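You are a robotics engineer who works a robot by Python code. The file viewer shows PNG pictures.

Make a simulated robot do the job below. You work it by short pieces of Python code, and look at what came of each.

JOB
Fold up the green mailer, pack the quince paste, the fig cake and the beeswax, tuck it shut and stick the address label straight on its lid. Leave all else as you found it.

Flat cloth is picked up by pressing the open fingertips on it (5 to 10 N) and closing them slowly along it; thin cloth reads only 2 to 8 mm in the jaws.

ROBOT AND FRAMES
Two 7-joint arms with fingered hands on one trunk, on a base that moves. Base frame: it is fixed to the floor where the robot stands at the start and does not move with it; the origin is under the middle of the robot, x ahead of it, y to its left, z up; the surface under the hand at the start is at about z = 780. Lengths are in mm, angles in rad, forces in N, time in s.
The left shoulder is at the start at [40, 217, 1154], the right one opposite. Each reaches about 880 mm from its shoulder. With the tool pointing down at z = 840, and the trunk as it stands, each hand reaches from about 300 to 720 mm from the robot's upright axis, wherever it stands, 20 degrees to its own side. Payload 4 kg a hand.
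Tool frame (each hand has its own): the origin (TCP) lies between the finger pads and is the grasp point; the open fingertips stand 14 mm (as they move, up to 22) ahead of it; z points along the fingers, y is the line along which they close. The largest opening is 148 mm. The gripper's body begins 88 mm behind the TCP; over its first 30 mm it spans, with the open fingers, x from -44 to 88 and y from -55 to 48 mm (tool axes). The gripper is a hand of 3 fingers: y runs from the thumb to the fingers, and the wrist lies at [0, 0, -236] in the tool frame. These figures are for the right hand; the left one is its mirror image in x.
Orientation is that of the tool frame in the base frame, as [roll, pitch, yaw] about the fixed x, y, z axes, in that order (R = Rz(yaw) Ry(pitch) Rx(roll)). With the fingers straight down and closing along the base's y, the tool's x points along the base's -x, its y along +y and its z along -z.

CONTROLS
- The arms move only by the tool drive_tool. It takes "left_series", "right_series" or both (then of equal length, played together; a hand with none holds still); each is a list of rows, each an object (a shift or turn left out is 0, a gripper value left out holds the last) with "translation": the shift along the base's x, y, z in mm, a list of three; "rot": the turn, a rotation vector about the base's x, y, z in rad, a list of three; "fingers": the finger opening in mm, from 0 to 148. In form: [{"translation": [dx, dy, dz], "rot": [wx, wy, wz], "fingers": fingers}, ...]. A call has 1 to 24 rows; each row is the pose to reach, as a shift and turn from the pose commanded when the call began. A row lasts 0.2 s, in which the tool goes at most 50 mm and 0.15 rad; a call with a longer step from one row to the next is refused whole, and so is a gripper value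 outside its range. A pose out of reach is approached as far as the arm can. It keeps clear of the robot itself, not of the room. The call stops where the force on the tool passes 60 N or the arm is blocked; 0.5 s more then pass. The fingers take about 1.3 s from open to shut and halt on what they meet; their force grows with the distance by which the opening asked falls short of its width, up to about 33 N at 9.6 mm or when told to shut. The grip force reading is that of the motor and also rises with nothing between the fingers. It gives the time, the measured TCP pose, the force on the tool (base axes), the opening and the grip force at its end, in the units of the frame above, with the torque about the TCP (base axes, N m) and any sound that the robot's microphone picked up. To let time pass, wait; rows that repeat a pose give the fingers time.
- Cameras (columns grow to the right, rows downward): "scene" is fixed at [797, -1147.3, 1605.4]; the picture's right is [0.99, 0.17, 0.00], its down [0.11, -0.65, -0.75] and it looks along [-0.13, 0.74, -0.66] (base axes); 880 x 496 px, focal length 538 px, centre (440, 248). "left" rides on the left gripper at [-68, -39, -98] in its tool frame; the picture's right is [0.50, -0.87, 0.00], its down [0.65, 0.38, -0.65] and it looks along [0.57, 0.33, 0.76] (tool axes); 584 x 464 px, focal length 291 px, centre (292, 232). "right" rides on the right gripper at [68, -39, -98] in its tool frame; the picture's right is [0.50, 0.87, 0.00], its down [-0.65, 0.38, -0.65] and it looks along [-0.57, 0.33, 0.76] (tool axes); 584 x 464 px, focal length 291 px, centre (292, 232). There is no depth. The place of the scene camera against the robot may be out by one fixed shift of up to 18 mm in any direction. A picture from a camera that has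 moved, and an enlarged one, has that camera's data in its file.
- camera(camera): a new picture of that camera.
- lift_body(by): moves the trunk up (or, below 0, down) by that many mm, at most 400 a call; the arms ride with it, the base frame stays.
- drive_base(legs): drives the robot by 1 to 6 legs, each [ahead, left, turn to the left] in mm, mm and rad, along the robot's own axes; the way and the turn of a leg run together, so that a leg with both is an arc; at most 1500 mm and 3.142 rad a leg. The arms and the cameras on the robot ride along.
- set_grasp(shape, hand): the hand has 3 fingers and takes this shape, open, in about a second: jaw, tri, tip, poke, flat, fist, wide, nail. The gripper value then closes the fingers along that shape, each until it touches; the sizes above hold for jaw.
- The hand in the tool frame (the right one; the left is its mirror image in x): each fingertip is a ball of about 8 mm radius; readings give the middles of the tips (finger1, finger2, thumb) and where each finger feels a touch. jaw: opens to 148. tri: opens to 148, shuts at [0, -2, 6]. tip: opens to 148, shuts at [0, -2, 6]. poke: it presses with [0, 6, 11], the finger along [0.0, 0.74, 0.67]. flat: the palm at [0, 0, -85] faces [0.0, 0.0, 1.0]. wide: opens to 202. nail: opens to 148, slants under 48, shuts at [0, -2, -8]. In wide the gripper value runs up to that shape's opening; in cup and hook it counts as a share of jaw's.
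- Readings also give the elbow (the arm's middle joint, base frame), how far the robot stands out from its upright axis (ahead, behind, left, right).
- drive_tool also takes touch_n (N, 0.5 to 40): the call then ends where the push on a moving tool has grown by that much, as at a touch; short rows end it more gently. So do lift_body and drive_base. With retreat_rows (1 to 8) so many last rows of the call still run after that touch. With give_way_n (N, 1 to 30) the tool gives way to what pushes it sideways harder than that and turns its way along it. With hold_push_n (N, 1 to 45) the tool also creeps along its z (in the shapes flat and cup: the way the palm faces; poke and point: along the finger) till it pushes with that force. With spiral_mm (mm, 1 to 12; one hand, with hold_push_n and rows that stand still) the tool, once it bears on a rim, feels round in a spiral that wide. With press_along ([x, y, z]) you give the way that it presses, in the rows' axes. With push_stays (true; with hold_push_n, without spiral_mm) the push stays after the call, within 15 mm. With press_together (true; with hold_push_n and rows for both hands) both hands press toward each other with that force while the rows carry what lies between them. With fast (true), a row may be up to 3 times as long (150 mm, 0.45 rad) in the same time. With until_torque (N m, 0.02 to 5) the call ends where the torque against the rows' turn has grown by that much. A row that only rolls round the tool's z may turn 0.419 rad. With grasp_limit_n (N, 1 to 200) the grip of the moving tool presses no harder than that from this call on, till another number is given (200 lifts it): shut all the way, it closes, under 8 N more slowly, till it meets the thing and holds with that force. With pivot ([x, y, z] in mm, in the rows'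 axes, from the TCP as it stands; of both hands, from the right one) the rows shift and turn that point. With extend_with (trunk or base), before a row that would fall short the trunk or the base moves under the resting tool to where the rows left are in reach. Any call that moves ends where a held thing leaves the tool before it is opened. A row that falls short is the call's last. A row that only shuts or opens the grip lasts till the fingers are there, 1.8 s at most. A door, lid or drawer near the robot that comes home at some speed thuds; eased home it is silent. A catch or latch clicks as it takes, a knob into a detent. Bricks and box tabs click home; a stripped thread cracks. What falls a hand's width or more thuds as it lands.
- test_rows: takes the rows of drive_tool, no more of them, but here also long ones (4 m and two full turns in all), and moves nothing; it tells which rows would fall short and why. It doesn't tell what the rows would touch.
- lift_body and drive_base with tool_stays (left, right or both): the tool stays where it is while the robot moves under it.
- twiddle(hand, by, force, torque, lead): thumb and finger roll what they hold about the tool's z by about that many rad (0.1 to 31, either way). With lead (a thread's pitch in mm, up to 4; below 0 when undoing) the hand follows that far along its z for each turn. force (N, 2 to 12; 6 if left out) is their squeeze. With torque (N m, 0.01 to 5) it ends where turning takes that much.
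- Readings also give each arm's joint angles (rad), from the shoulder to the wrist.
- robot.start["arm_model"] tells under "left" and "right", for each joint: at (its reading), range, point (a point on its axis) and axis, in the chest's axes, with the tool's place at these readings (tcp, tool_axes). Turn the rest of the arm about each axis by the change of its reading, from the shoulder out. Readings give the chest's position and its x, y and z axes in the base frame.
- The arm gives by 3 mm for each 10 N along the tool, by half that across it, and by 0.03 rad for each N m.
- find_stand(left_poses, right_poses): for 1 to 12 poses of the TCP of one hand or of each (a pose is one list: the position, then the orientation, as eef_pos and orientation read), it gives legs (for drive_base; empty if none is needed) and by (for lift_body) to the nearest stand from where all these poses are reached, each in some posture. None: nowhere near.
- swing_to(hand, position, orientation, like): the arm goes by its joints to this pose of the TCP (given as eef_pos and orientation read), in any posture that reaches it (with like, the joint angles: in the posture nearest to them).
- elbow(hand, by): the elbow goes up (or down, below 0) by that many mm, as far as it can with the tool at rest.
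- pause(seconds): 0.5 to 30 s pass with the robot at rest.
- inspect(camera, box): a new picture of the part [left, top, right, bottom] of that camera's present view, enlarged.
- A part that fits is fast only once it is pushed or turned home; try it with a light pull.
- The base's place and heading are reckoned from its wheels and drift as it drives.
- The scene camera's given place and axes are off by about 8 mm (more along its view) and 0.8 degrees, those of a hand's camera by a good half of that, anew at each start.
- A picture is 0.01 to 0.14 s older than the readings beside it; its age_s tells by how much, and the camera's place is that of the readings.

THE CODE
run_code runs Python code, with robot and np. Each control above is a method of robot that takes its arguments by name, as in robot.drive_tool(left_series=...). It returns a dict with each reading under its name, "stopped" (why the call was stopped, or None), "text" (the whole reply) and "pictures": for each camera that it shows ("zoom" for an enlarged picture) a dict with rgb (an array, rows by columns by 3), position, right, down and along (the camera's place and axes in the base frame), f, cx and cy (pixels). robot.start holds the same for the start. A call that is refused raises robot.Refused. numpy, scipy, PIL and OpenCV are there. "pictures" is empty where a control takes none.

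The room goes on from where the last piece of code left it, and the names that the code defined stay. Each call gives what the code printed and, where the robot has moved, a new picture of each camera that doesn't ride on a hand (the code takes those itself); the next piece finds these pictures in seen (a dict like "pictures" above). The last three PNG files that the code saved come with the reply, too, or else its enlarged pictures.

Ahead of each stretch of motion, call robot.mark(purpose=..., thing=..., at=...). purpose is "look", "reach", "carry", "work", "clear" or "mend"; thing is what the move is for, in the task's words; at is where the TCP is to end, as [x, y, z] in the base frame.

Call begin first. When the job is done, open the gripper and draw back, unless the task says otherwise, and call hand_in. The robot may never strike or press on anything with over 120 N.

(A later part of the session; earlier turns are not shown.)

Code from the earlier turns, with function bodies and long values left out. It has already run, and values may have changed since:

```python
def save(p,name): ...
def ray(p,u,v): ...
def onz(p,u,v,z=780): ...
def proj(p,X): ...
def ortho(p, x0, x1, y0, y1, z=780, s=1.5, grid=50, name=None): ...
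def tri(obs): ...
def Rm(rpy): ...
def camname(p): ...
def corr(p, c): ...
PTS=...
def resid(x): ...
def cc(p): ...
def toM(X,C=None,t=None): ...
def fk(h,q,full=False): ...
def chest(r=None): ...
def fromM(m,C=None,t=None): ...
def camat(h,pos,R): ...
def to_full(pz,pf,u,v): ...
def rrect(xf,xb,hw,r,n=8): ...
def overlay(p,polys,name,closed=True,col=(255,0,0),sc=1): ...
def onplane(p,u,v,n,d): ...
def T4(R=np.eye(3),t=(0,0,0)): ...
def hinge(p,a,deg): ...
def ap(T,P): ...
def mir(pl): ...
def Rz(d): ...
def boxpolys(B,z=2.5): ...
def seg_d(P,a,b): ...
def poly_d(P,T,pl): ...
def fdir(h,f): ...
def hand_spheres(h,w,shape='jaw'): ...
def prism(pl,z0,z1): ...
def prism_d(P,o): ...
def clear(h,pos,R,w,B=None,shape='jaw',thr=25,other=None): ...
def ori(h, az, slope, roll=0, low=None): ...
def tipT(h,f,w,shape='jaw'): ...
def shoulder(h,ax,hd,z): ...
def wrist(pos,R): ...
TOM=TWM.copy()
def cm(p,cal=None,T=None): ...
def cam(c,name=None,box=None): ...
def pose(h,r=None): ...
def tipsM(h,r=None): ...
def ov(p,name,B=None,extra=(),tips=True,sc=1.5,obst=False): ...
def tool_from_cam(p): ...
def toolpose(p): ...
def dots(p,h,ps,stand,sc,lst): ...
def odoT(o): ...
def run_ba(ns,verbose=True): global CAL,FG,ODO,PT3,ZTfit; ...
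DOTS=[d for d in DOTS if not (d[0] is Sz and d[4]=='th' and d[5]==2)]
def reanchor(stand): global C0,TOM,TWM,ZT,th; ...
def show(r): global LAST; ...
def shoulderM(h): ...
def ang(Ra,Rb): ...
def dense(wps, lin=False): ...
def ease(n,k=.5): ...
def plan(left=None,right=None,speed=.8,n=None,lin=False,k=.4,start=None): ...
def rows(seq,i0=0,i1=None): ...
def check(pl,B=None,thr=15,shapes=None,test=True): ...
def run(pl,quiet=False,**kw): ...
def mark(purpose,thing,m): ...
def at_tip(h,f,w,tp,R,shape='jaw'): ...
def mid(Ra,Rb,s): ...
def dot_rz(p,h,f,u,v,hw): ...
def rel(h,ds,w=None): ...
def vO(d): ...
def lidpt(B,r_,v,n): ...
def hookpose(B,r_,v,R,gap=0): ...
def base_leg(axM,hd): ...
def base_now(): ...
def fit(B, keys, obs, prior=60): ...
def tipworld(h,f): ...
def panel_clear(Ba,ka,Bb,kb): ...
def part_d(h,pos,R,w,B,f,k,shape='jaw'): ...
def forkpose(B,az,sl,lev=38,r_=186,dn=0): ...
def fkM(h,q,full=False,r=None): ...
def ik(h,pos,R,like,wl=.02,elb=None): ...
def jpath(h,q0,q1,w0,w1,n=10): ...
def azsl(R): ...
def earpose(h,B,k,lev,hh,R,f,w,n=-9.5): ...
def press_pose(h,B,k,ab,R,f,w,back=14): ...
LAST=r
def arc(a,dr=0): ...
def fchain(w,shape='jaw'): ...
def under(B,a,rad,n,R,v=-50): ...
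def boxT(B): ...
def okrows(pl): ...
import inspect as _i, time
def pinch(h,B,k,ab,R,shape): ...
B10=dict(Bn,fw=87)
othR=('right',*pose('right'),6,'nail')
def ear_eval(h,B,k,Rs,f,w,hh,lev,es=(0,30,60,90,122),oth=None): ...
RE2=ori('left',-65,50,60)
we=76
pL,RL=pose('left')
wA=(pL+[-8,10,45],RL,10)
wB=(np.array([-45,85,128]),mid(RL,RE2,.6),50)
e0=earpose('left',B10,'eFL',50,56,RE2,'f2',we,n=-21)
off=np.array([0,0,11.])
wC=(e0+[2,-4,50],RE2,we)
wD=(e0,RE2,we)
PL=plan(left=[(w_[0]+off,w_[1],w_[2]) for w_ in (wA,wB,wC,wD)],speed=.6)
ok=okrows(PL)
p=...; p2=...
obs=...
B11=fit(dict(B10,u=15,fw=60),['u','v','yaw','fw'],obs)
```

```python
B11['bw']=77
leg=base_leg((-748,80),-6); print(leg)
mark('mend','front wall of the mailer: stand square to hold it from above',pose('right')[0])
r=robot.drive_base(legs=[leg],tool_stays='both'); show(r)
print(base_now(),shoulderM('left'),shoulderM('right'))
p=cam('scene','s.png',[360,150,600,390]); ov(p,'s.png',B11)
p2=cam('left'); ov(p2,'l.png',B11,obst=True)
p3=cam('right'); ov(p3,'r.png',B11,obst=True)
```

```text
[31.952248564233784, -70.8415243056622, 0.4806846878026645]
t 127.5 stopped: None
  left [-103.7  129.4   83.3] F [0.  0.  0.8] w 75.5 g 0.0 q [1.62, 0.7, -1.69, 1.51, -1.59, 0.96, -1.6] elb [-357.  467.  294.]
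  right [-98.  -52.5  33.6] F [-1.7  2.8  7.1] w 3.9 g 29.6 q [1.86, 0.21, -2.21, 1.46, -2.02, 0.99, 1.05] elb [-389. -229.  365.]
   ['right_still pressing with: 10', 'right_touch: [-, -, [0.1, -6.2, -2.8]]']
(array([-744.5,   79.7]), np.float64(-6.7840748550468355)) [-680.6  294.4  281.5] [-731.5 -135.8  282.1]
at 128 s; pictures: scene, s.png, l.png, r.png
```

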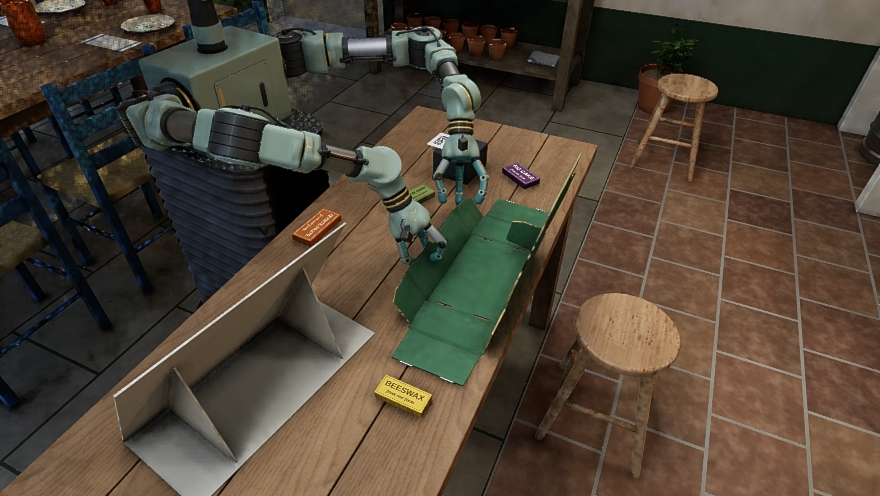

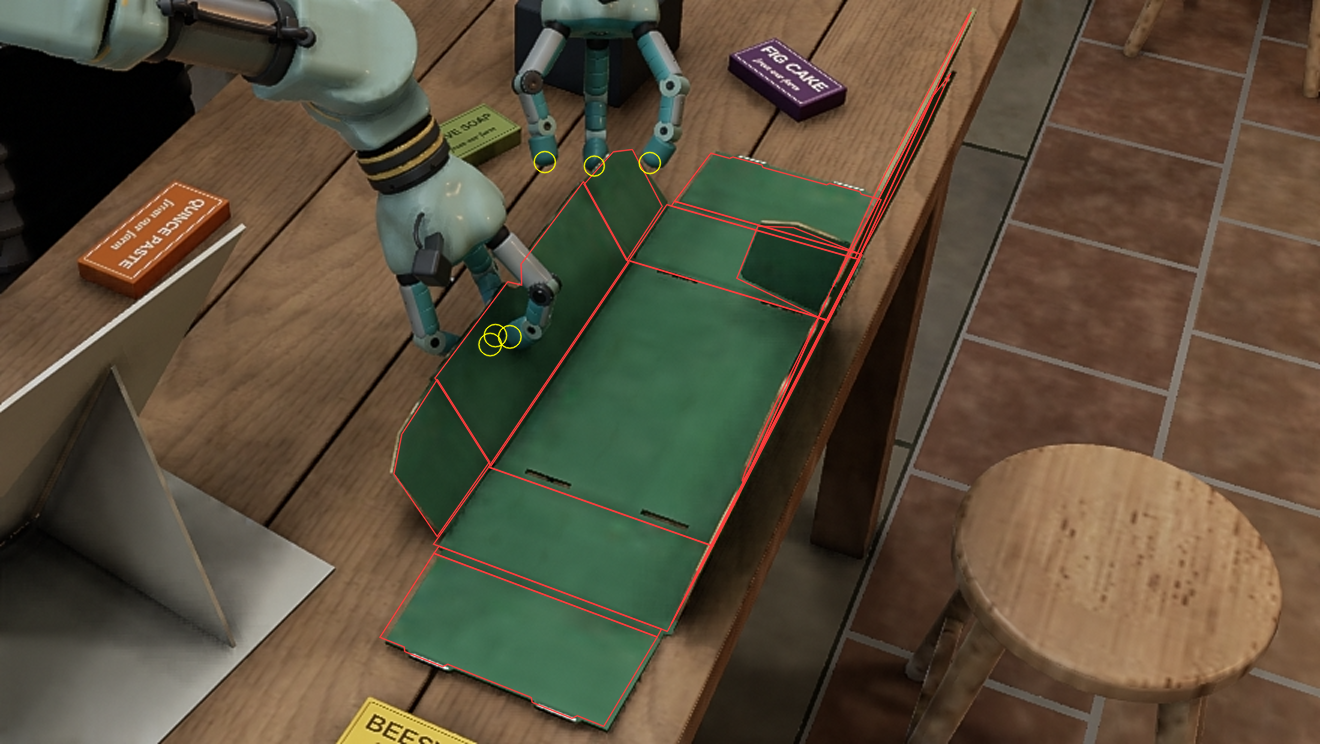

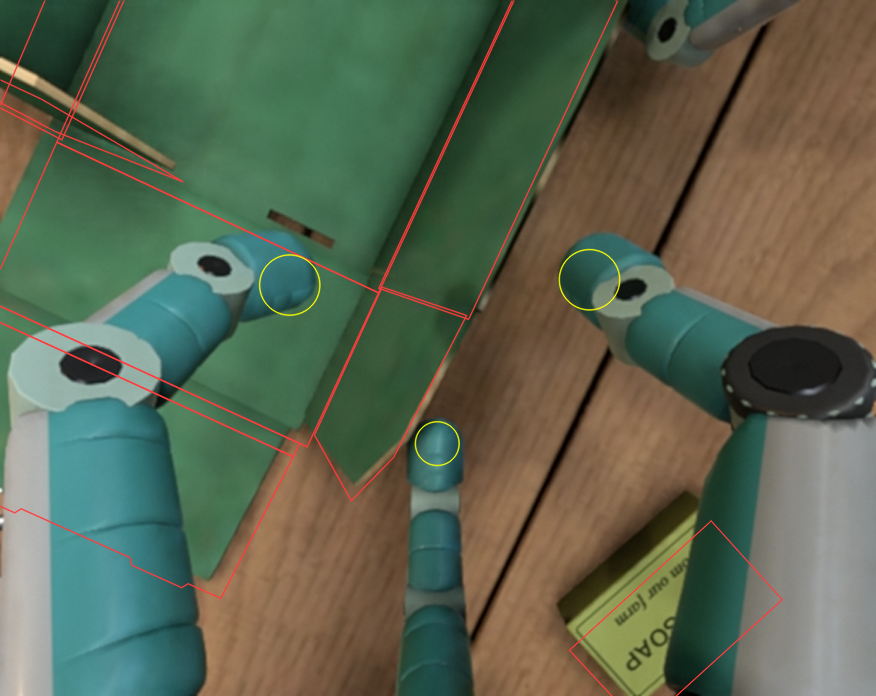

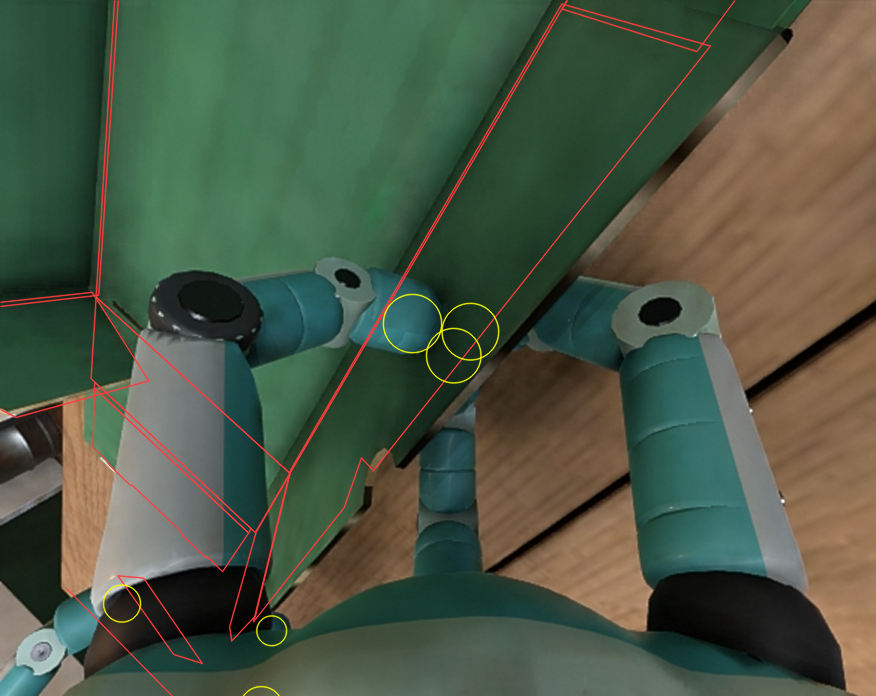

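```python
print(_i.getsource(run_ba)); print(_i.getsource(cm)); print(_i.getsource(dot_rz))
print(type(PTS),len(PTS),type(DOTS),len(DOTS))
try:
    for k,v in PTS.items(): print(k,[(o[0]['cam'] if isinstance(o[0],dict) else o[0],)+tuple(o[1:]) for o in v] if isinstance(v,list) else v)
except Exception as e: print(e)
print(TOM)
```

```text
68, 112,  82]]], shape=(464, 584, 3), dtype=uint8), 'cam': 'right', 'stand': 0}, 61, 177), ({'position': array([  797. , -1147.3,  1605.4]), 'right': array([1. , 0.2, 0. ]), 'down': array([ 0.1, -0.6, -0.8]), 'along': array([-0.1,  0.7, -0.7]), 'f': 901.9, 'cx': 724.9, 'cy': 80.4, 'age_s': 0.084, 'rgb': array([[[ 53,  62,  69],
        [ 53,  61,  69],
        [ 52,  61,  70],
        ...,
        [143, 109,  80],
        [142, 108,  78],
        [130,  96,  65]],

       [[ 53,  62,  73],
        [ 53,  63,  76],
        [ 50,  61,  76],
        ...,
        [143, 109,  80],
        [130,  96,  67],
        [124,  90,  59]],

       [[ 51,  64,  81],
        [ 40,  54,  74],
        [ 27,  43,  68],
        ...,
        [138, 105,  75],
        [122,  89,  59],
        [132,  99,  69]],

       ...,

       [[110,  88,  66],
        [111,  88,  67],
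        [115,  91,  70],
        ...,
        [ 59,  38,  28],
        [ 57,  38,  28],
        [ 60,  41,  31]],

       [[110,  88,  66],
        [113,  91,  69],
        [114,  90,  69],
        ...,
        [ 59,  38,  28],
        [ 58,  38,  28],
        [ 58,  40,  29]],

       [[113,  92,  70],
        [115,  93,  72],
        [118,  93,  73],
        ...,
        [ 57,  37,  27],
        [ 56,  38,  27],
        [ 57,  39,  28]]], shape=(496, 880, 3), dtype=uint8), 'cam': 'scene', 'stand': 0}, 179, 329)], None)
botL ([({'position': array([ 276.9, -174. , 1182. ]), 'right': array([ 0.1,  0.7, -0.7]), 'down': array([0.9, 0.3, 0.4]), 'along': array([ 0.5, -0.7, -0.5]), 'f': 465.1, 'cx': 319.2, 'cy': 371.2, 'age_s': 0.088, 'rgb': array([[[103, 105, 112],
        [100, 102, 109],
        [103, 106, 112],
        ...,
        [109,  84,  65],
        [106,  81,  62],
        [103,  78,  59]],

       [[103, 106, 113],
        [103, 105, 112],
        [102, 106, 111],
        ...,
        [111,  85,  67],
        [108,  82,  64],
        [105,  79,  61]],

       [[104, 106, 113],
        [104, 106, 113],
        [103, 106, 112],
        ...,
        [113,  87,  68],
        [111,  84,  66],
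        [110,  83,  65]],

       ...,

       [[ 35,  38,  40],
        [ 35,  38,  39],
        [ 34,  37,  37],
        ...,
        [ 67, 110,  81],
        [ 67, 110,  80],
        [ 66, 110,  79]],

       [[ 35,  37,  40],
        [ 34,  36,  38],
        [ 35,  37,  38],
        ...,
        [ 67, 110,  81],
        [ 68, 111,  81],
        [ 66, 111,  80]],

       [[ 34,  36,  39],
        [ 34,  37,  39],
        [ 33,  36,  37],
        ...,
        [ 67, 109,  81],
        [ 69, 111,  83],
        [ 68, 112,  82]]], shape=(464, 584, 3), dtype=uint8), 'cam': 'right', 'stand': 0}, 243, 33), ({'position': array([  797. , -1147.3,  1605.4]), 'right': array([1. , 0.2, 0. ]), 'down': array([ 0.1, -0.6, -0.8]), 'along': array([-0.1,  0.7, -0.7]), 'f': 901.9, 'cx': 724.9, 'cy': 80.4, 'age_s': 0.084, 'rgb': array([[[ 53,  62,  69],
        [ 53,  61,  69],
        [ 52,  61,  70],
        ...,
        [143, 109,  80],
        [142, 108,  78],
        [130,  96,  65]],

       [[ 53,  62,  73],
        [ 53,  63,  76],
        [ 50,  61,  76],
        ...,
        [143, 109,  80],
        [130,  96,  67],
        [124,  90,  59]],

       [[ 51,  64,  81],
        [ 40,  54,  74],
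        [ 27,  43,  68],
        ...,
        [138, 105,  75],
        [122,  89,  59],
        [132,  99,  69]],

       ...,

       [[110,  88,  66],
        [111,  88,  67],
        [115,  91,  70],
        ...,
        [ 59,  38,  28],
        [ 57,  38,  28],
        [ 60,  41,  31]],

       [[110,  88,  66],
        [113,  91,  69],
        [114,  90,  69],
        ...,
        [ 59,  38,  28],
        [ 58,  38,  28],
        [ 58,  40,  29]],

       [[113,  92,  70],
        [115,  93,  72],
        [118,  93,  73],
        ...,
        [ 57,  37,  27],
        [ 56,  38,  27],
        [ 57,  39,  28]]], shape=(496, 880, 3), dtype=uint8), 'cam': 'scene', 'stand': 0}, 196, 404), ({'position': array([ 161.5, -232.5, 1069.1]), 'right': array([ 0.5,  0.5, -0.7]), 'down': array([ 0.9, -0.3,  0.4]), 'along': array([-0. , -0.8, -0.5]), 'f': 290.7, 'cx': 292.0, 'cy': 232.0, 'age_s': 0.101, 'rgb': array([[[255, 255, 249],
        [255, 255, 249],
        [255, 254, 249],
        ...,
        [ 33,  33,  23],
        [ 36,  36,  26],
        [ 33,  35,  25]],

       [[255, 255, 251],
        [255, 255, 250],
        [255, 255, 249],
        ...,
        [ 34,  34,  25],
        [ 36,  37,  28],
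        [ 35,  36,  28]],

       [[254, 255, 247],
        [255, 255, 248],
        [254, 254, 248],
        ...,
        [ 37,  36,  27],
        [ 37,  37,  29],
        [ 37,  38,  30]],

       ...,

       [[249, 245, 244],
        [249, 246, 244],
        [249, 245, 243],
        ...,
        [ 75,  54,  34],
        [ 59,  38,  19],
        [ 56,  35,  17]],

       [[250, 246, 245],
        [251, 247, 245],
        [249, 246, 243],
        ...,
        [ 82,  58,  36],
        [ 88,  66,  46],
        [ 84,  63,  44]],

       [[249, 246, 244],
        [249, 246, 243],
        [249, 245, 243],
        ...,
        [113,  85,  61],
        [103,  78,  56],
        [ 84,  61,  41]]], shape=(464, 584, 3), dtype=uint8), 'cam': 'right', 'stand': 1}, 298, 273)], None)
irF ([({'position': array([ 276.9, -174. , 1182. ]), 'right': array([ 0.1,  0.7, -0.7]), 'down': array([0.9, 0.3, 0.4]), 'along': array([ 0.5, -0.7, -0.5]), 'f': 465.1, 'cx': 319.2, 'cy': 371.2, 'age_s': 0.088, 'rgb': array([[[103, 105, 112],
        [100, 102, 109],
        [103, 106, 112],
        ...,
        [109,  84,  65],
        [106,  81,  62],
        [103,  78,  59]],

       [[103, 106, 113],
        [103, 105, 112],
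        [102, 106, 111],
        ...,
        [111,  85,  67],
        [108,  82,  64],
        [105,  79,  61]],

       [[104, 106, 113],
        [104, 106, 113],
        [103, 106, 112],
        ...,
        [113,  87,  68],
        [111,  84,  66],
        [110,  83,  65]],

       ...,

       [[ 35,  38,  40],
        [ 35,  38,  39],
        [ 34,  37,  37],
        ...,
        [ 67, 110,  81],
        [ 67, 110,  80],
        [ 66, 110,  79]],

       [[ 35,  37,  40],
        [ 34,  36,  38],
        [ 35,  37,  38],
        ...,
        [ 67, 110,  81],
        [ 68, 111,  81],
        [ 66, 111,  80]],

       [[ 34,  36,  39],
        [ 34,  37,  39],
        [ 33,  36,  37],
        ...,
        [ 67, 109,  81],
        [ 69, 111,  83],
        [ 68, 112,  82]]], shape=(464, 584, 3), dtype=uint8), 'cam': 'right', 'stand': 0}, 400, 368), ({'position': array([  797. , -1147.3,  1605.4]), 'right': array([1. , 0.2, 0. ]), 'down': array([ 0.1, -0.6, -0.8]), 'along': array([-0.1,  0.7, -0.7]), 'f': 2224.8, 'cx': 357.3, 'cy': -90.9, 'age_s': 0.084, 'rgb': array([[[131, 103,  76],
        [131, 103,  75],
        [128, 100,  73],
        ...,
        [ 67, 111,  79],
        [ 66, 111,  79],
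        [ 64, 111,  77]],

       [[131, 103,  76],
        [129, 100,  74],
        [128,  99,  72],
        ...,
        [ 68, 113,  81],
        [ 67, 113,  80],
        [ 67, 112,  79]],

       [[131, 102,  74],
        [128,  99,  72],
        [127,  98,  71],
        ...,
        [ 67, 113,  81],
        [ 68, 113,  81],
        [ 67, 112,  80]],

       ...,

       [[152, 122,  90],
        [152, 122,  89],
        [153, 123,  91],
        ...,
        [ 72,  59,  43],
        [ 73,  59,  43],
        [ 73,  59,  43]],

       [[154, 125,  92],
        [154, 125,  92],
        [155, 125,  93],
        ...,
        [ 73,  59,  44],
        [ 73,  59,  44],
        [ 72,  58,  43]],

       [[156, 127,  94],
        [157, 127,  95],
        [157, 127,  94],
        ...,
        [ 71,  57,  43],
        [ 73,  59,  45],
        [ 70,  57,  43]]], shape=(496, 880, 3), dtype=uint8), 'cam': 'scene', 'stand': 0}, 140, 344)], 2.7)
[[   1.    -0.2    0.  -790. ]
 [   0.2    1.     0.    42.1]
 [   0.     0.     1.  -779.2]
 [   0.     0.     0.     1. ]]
at 128 s; pictures: none, as the robot has not moved
```

```python
def fixTOM(c,deg,d):
    global TOM
    D=np.eye(4); D[:3,:3]=Rz(deg); c3=np.array([c[0],c[1],0.]); D[:3,3]=c3-Rz(deg)@c3+[d[0],d[1],0]
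    TOM=D@TOM
TOM_old=TOM.copy()
fixTOM((-744.5,79.7),0.7,(0.5,-0.9))
print(pose('left')[0],pose('right')[0],base_now())
p=cam('scene','s.png',[360,150,600,390]); p2=cam('left'); p3=cam('right')
obs=[(p,1.5,'iR',(-75,-288),(385,643)),(p,1.5,'iR',(75,-288),(608,731)),(p,1.5,'iL',(-75,288),(713,152)),(p,1.5,'eFR',(-141.5,-198),(392,473)),(p2,1.5,'iL',(-75,288),(209,579)),(p2,1.5,'eFL',(-141.5,198),(356,484)),(p3,1.5,'fw',(-160,-122),(788,33)),(p3,1.5,'fw',(-160,-11),(402,465))]
B11=fit(B11,['u','v','yaw','fw'],obs)
ov(p,'s.png',B11); ov(p2,'l.png',B11,obst=True); ov(p3,'r.png',B11,obst=True)
```

```text
[-103.8  136.3   83.3] [-96.  -45.5  33.6] (array([-744. ,   78.8]), np.float64(-6.084074855046834))
{'u': 16.8, 'v': -9.6, 'yaw': -1.0, 'fw': 52.9} res [-1.5 -3.5 -1.2 -2.2  1.9  1.5 -0.8  1.1  3.  -0.3  1.9 -1.6 -1.5  0.2
  0.7 -2.6]
at 128 s; pictures: s.png, l.png, r.png
```

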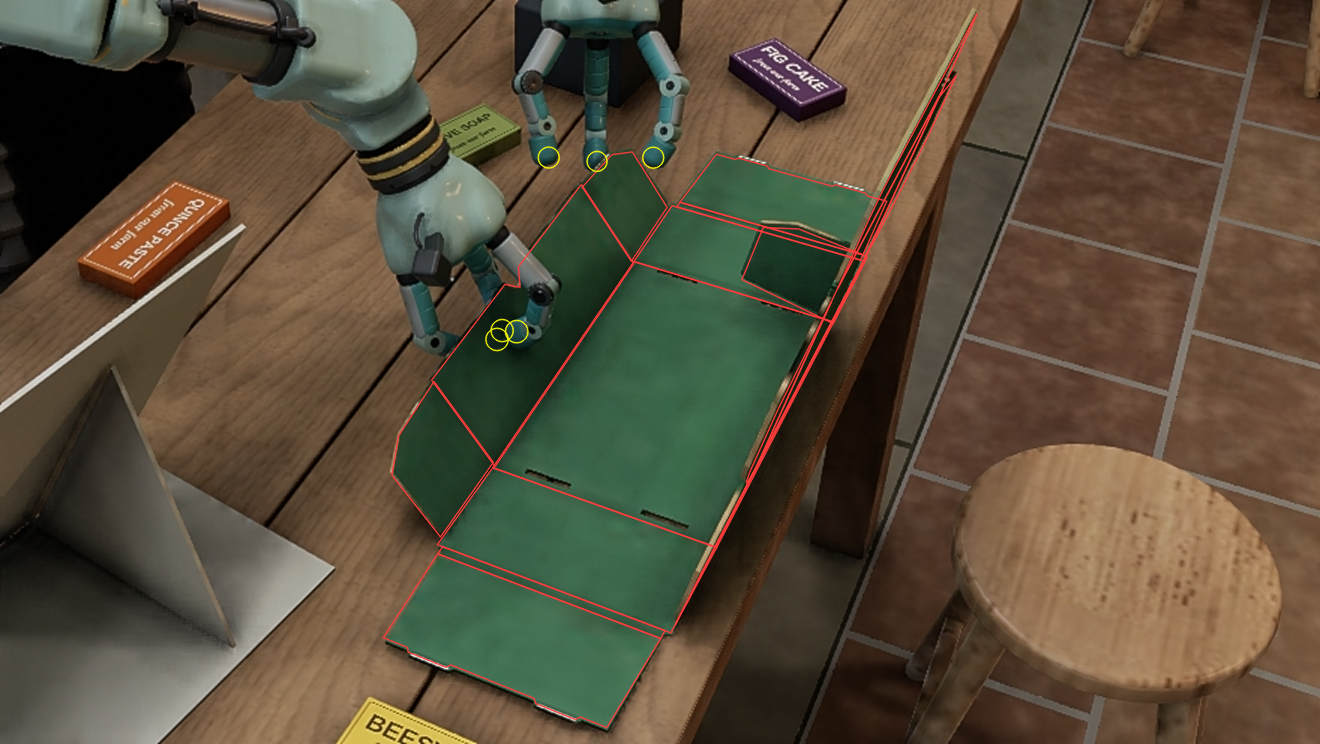

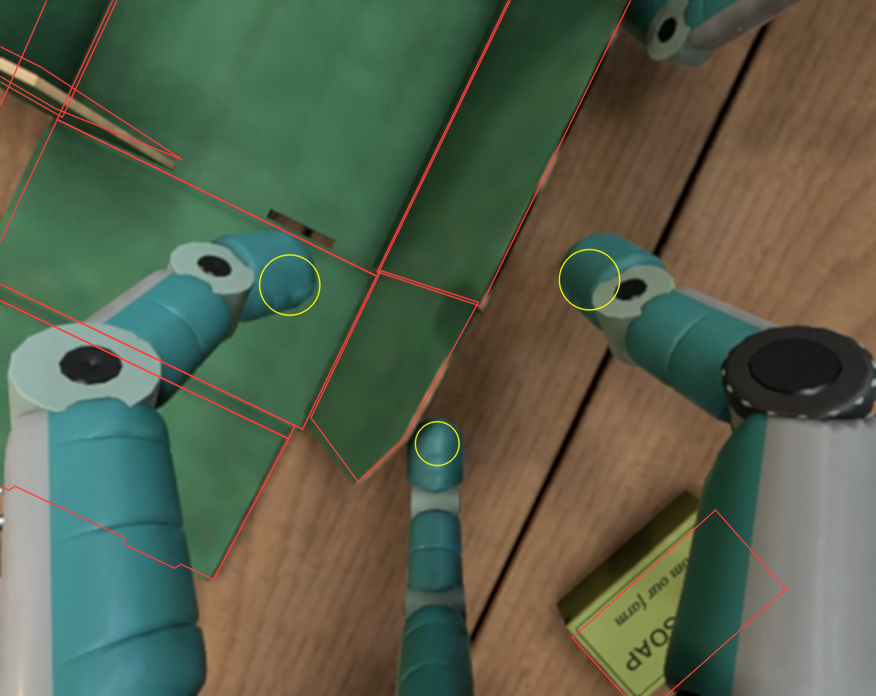

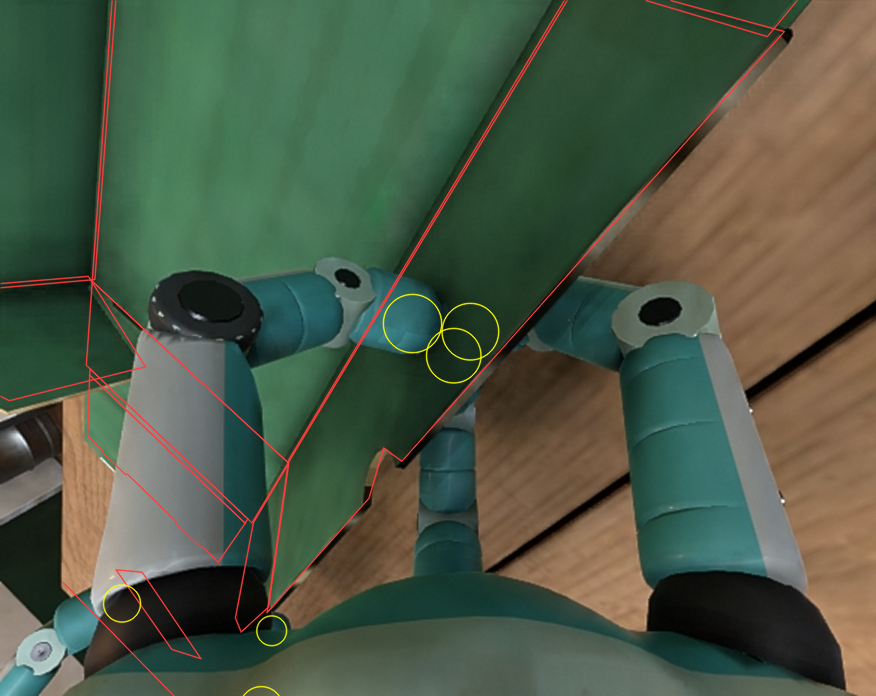

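```python
pR,RR=pose('right'); cT=np.array([0,-3.,-9.7]); c0=pR+RR@cT; print(c0)
RV=ori('right',-0.5,89,0); c1=np.array([-113.,-46,55.2])
pv=c1-RV@cT
B12=dict(B11,u=-30,fw=88,bw=80,yaw=-0.5)
e0=earpose('left',B12,'eFL',50,56,RE2,'f2',we,n=-19)
Rm_=mid(RR,RV,.4); cm_=np.array([-104,-46,51.])
offR=np.array([0,0,5.])
PL=plan(right=[(cm_-Rm_@cT+offR,Rm_,0),(pv+offR,RV,0)],left=[(e0,RE2,we)],speed=.6)
check(PL,None,thr=20)
ok=okrows(PL)
if ok[0]:
    mark('mend','front wall of the mailer, stood up again',pv)
    r=run(PL); print(tipsM('right'))
    p=cam('scene','s.png',[360,150,600,390]); ov(p,'s.png',B12)
    p2=cam('left'); ov(p2,'l.png',B12); p3=cam('right'); ov(p3,'r.png',B12)
```

```text
[-98.1 -45.3  43.5]
rows 6
left reach max 518 []
right reach max 615 []
every row is in reach
t 130.3 stopped: None
  left [-120.5  132.3   91.9] F [0.5 0.9 0. ] w 75.5 g 0.0 q [1.64, 0.73, -1.69, 1.61, -1.64, 0.94, -1.51] elb [-368.  484.  297.]
  right [-116.5  -48.9   43.9] F [1.4 0.4 1.2] w 3.8 g 29.8 q [1.78, 0.06, -2.15, 0.87, -1.48, 1.52, 0.13] elb [-369. -176.  343.]
   ['right_touch: [-, -, [0.2, -5.6, -2.6]]', "left joints allow a turn about the tool's z of: [1.396, -4.538]", "right joints allow a turn about the tool's z of: [2.967, -2.967]"]
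{'f1': array([-119.6,  -53.5,   52.9]), 'f2': array([-119.7,  -44.1,   53.9]), 'th': array([-103.6,  -49. ,   54.4])}
at 130 s; pictures: scene, s.png, l.png, r.png
```

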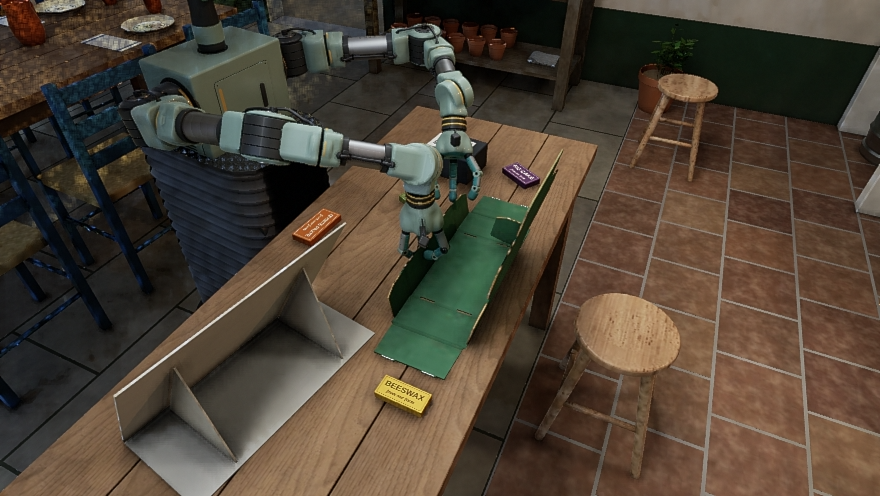

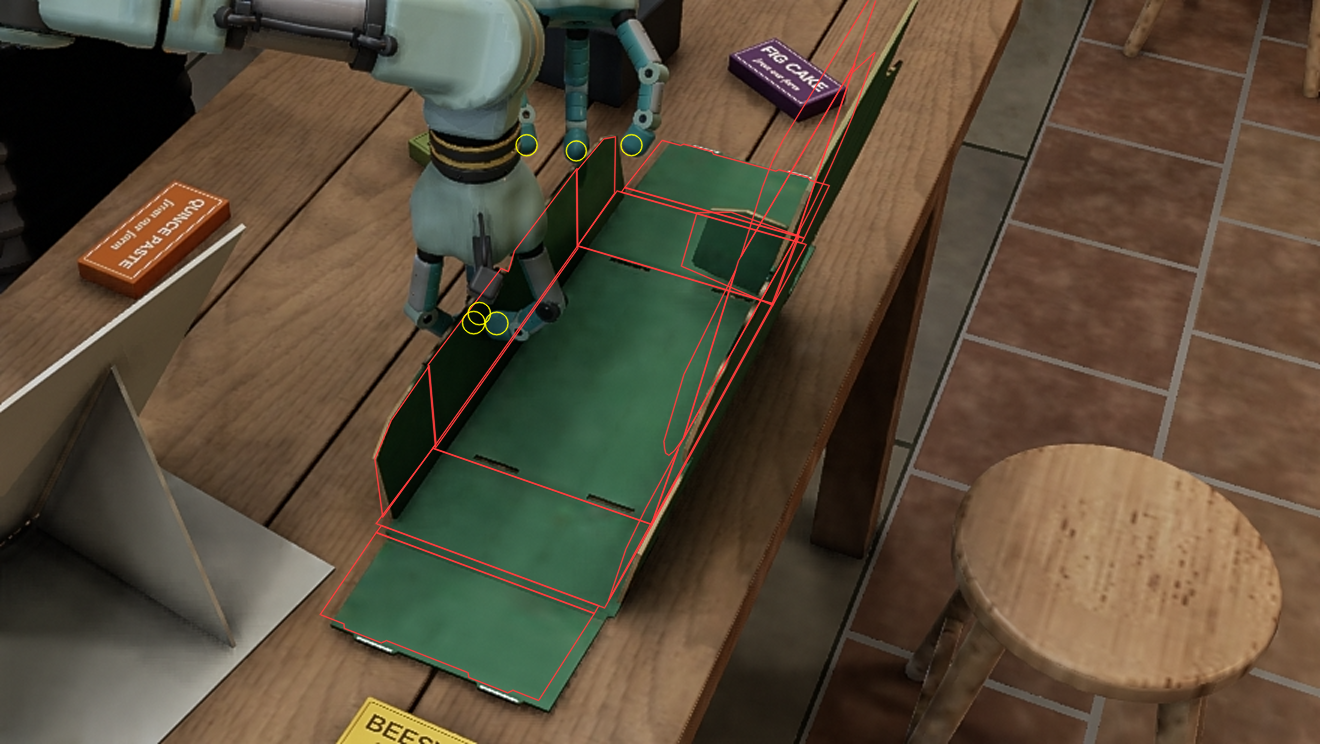

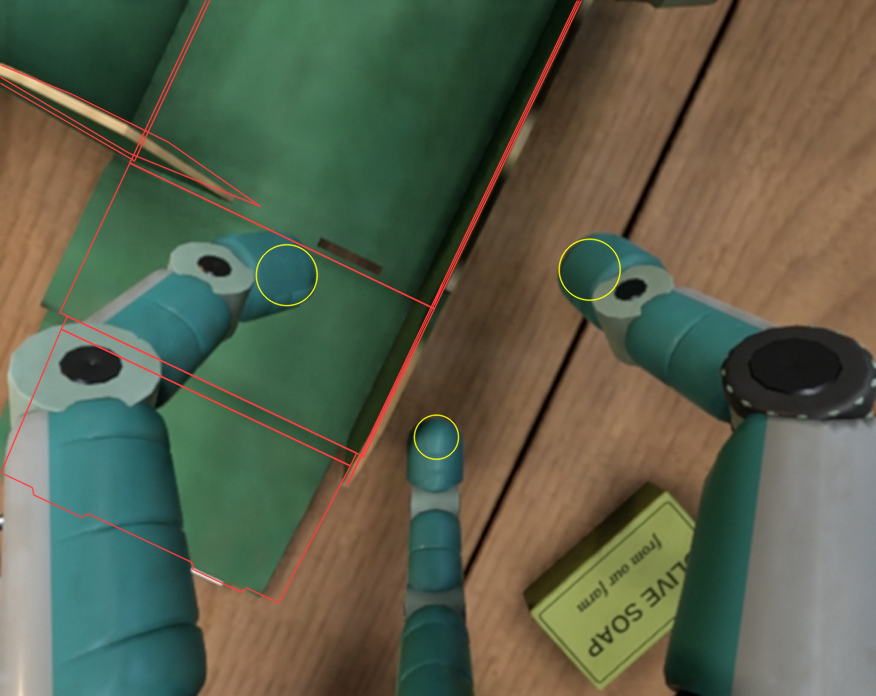

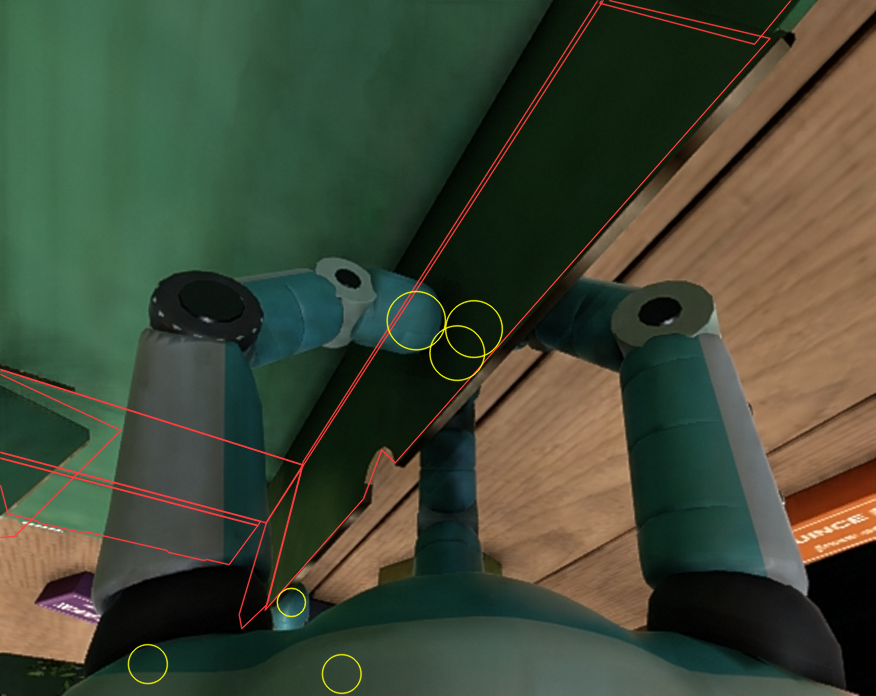

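```python
obs=[(p,1.5,'iR',(-75,-288),(331,625)),(p,1.5,'iR',(75,-288),(550,711)),(p,1.5,'iL',(-75,288),(669,143)),(p,1.5,'eFR',(-141.5,-198),(374,459)),(p2,1.5,'iL',(-75,288),(261,594)),(p3,1.5,'fw',(-160,-122),(790,35)),(p3,1.5,'fw',(-160,-11),(402,465))]
B12=fit(B12,['u','v','yaw','fw'],obs)
du=53.7*np.radians(88-B12['fw']); print(du)
mark('work','front wall of the mailer, held upright',pose('right')[0]+[du,0,-1])
r=robot.drive_tool(right_series=rel('right',[[0,0,-2],[0,0,-4],[0,0,-5],[du/2+.5,0,-5],[du+1,0,-5],[du+1,0,-5]]),hold_push_n=14,press_along=[0,0,-1],push_stays=True); show(r); print(tipsM('right'))
B12['fw']=88
p=cam('scene','s.png',[360,150,600,390]); ov(p,'s.png',B12)
p2=cam('left'); ov(p2,'l.png',B12); p3=cam('right'); ov(p3,'r.png',B12)
```

```text
{'u': -21.2, 'v': -11.4, 'yaw': -0.6, 'fw': 80.1} res [-0.4 -2.5  0.  -2.   1.1  0.7 -0.6  1.3  1.4 -2.1 -1.2  0.   2.1 -4.2]
7.3734829525130685
t 131.7 stopped: None
  left [-121.3  131.6   92.4] F [ 0.2  0.8 -0.5] w 75.5 g 0.0 q [1.63, 0.73, -1.69, 1.6, -1.64, 0.94, -1.52] elb [-369.  479.  296.]
  right [-108.9  -49.3   43.7] F [-4.8 -1.5 15.4] w 4.6 g 29.5 q [1.76, 0.03, -2.15, 0.78, -1.47, 1.55, 0.07] elb [-368. -164.  335.]
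   ['right_still pressing with: 14', 'right_touch: [-, -, [1.1, -5.3, -6.4]]', "right joints allow a turn about the tool's z of: [2.967, -2.967]"]
{'f1': array([-113.4,  -53.9,   52.3]), 'f2': array([-113.2,  -44.8,   51.9]), 'th': array([-98.1, -50. ,  54.1])}
at 132 s; pictures: scene, s.png, l.png, r.png
```

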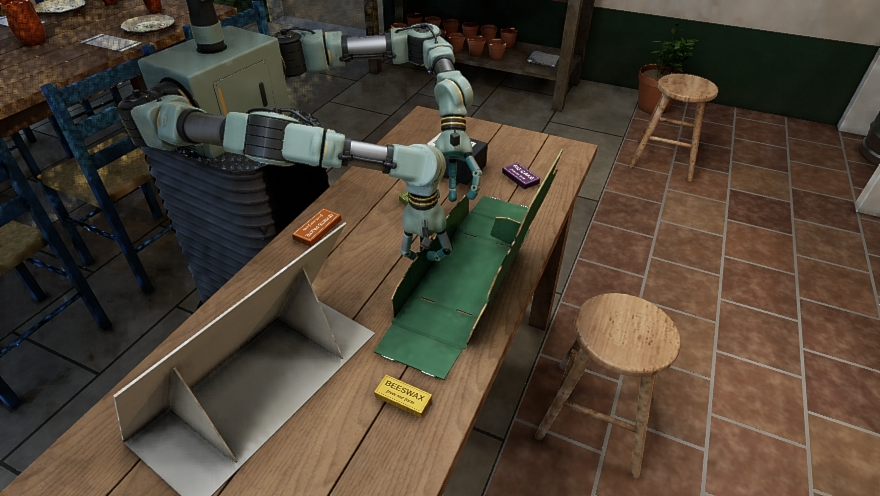

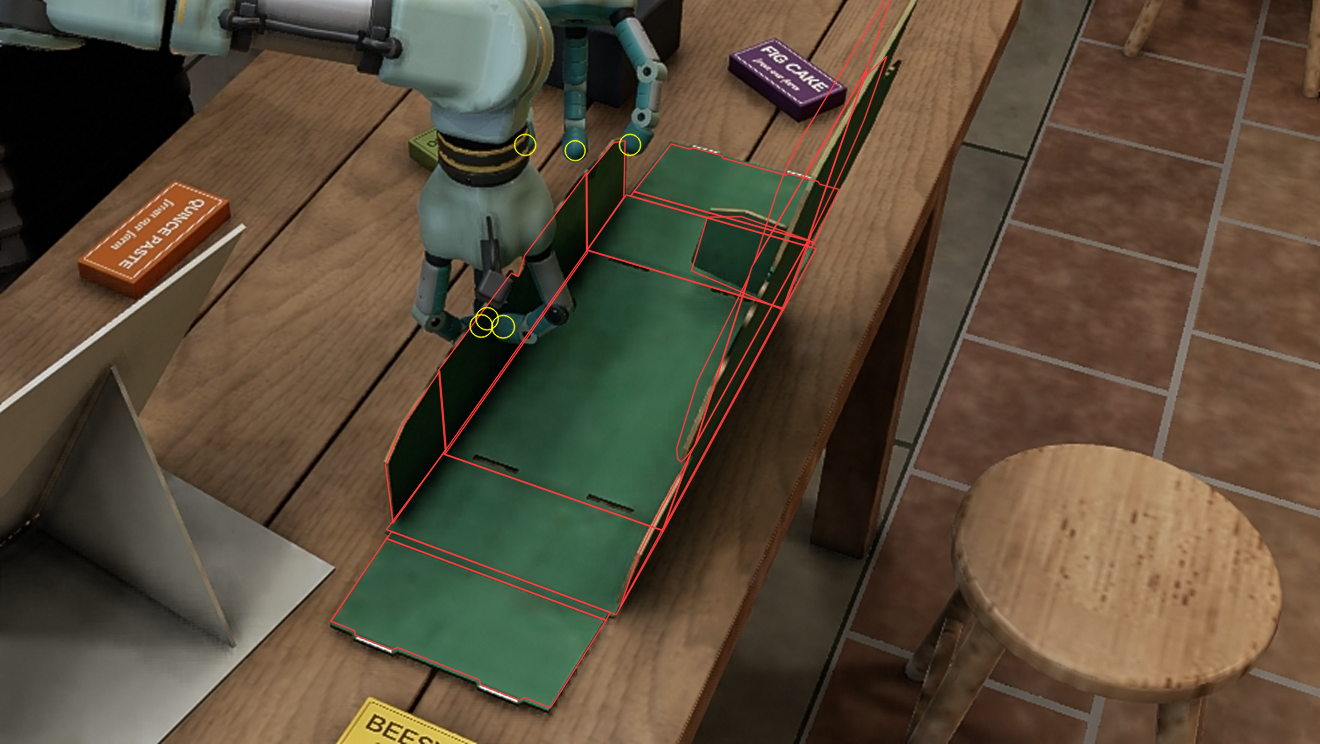

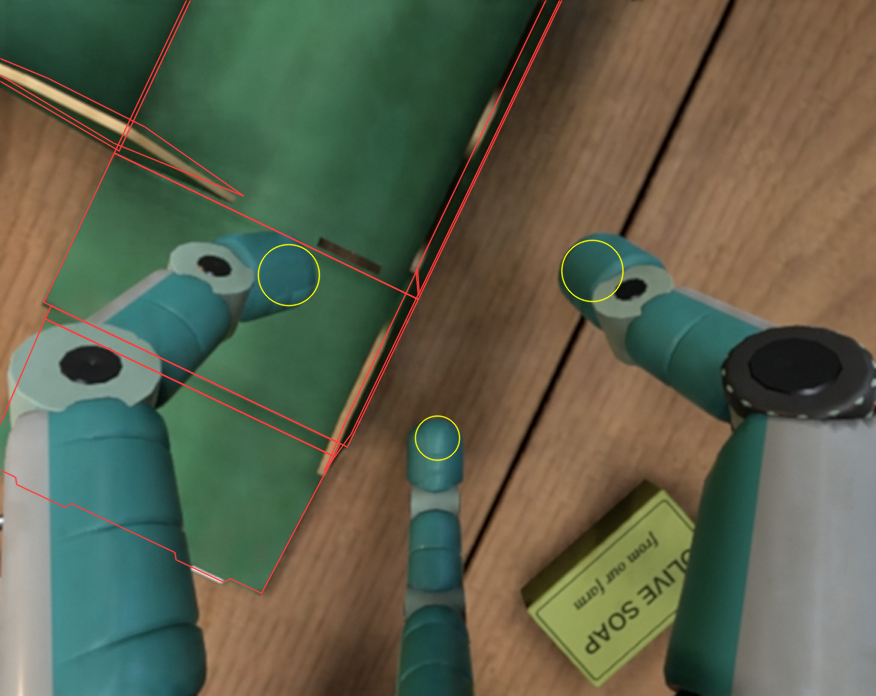

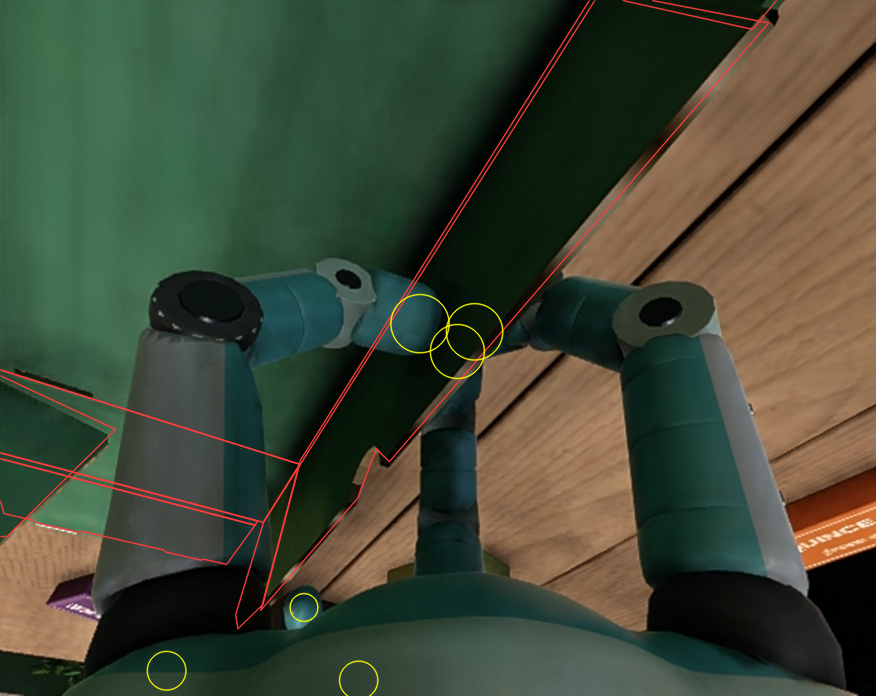

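```python
B12['fw']=89
othR=('right',*pose('right'),5,'nail')
print(ear_eval('left',B12,'eFL',[RE2,RE2],'f2',we,55,56,es=(0,30,60,90,126),oth=othR))
wp=[(earpose('left',dict(B12,eFL=e),'eFL',56,55,RE2,'f2',we,n=-9),RE2,we) for e in (0,20,40,60,80,100,113,126)]
PL=plan(left=wp,n=11)
check(PL,None,thr=20)
if okrows(PL)[0]:
    r=robot.drive_tool(right_series=rel('right',[[0,0,0]]*2),hold_push_n=21,press_along=[0,0,-1],push_stays=True); LAST=r
    mark('work','left front ear of the mailer',wp[-1][0])
    r=run(PL)
    Bc=dict(B12,eFL=126)
    p=cam('scene','s.png',[360,150,600,390]); ov(p,'s.png',Bc)
    p2=cam('left'); ov(p2,'l.png',Bc)
```

```text
((12, 30, 'thtip', 'fw'), 591)
rows 11
left reach max 593 []
every row is in reach
t 135.7 stopped: None
  left [-38.2  57.8  91.7] F [ 1.2  0.4 -0.3] w 75.6 g 0.1 q [1.59, 0.4, -1.64, 1.07, -1.51, 1.03, -1.79] elb [-327.  370.  287.]
  right [-108.9  -49.3   43.5] F [-5.5 -0.3 19.3] w 4.9 g 30.5 q [1.76, 0.03, -2.15, 0.79, -1.48, 1.55, 0.08] elb [-364. -166.  333.]
   ['left_touch: [-, [39.5, 15.4, 7.7], -]', 'right_still pressing with: 21', 'right_touch: [-, -, [1.4, -5.8, -5.4]]', "left joints allow a turn about the tool's z of: [1.047, -4.887]"]
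at 136 s; pictures: scene, s.png, l.png
```

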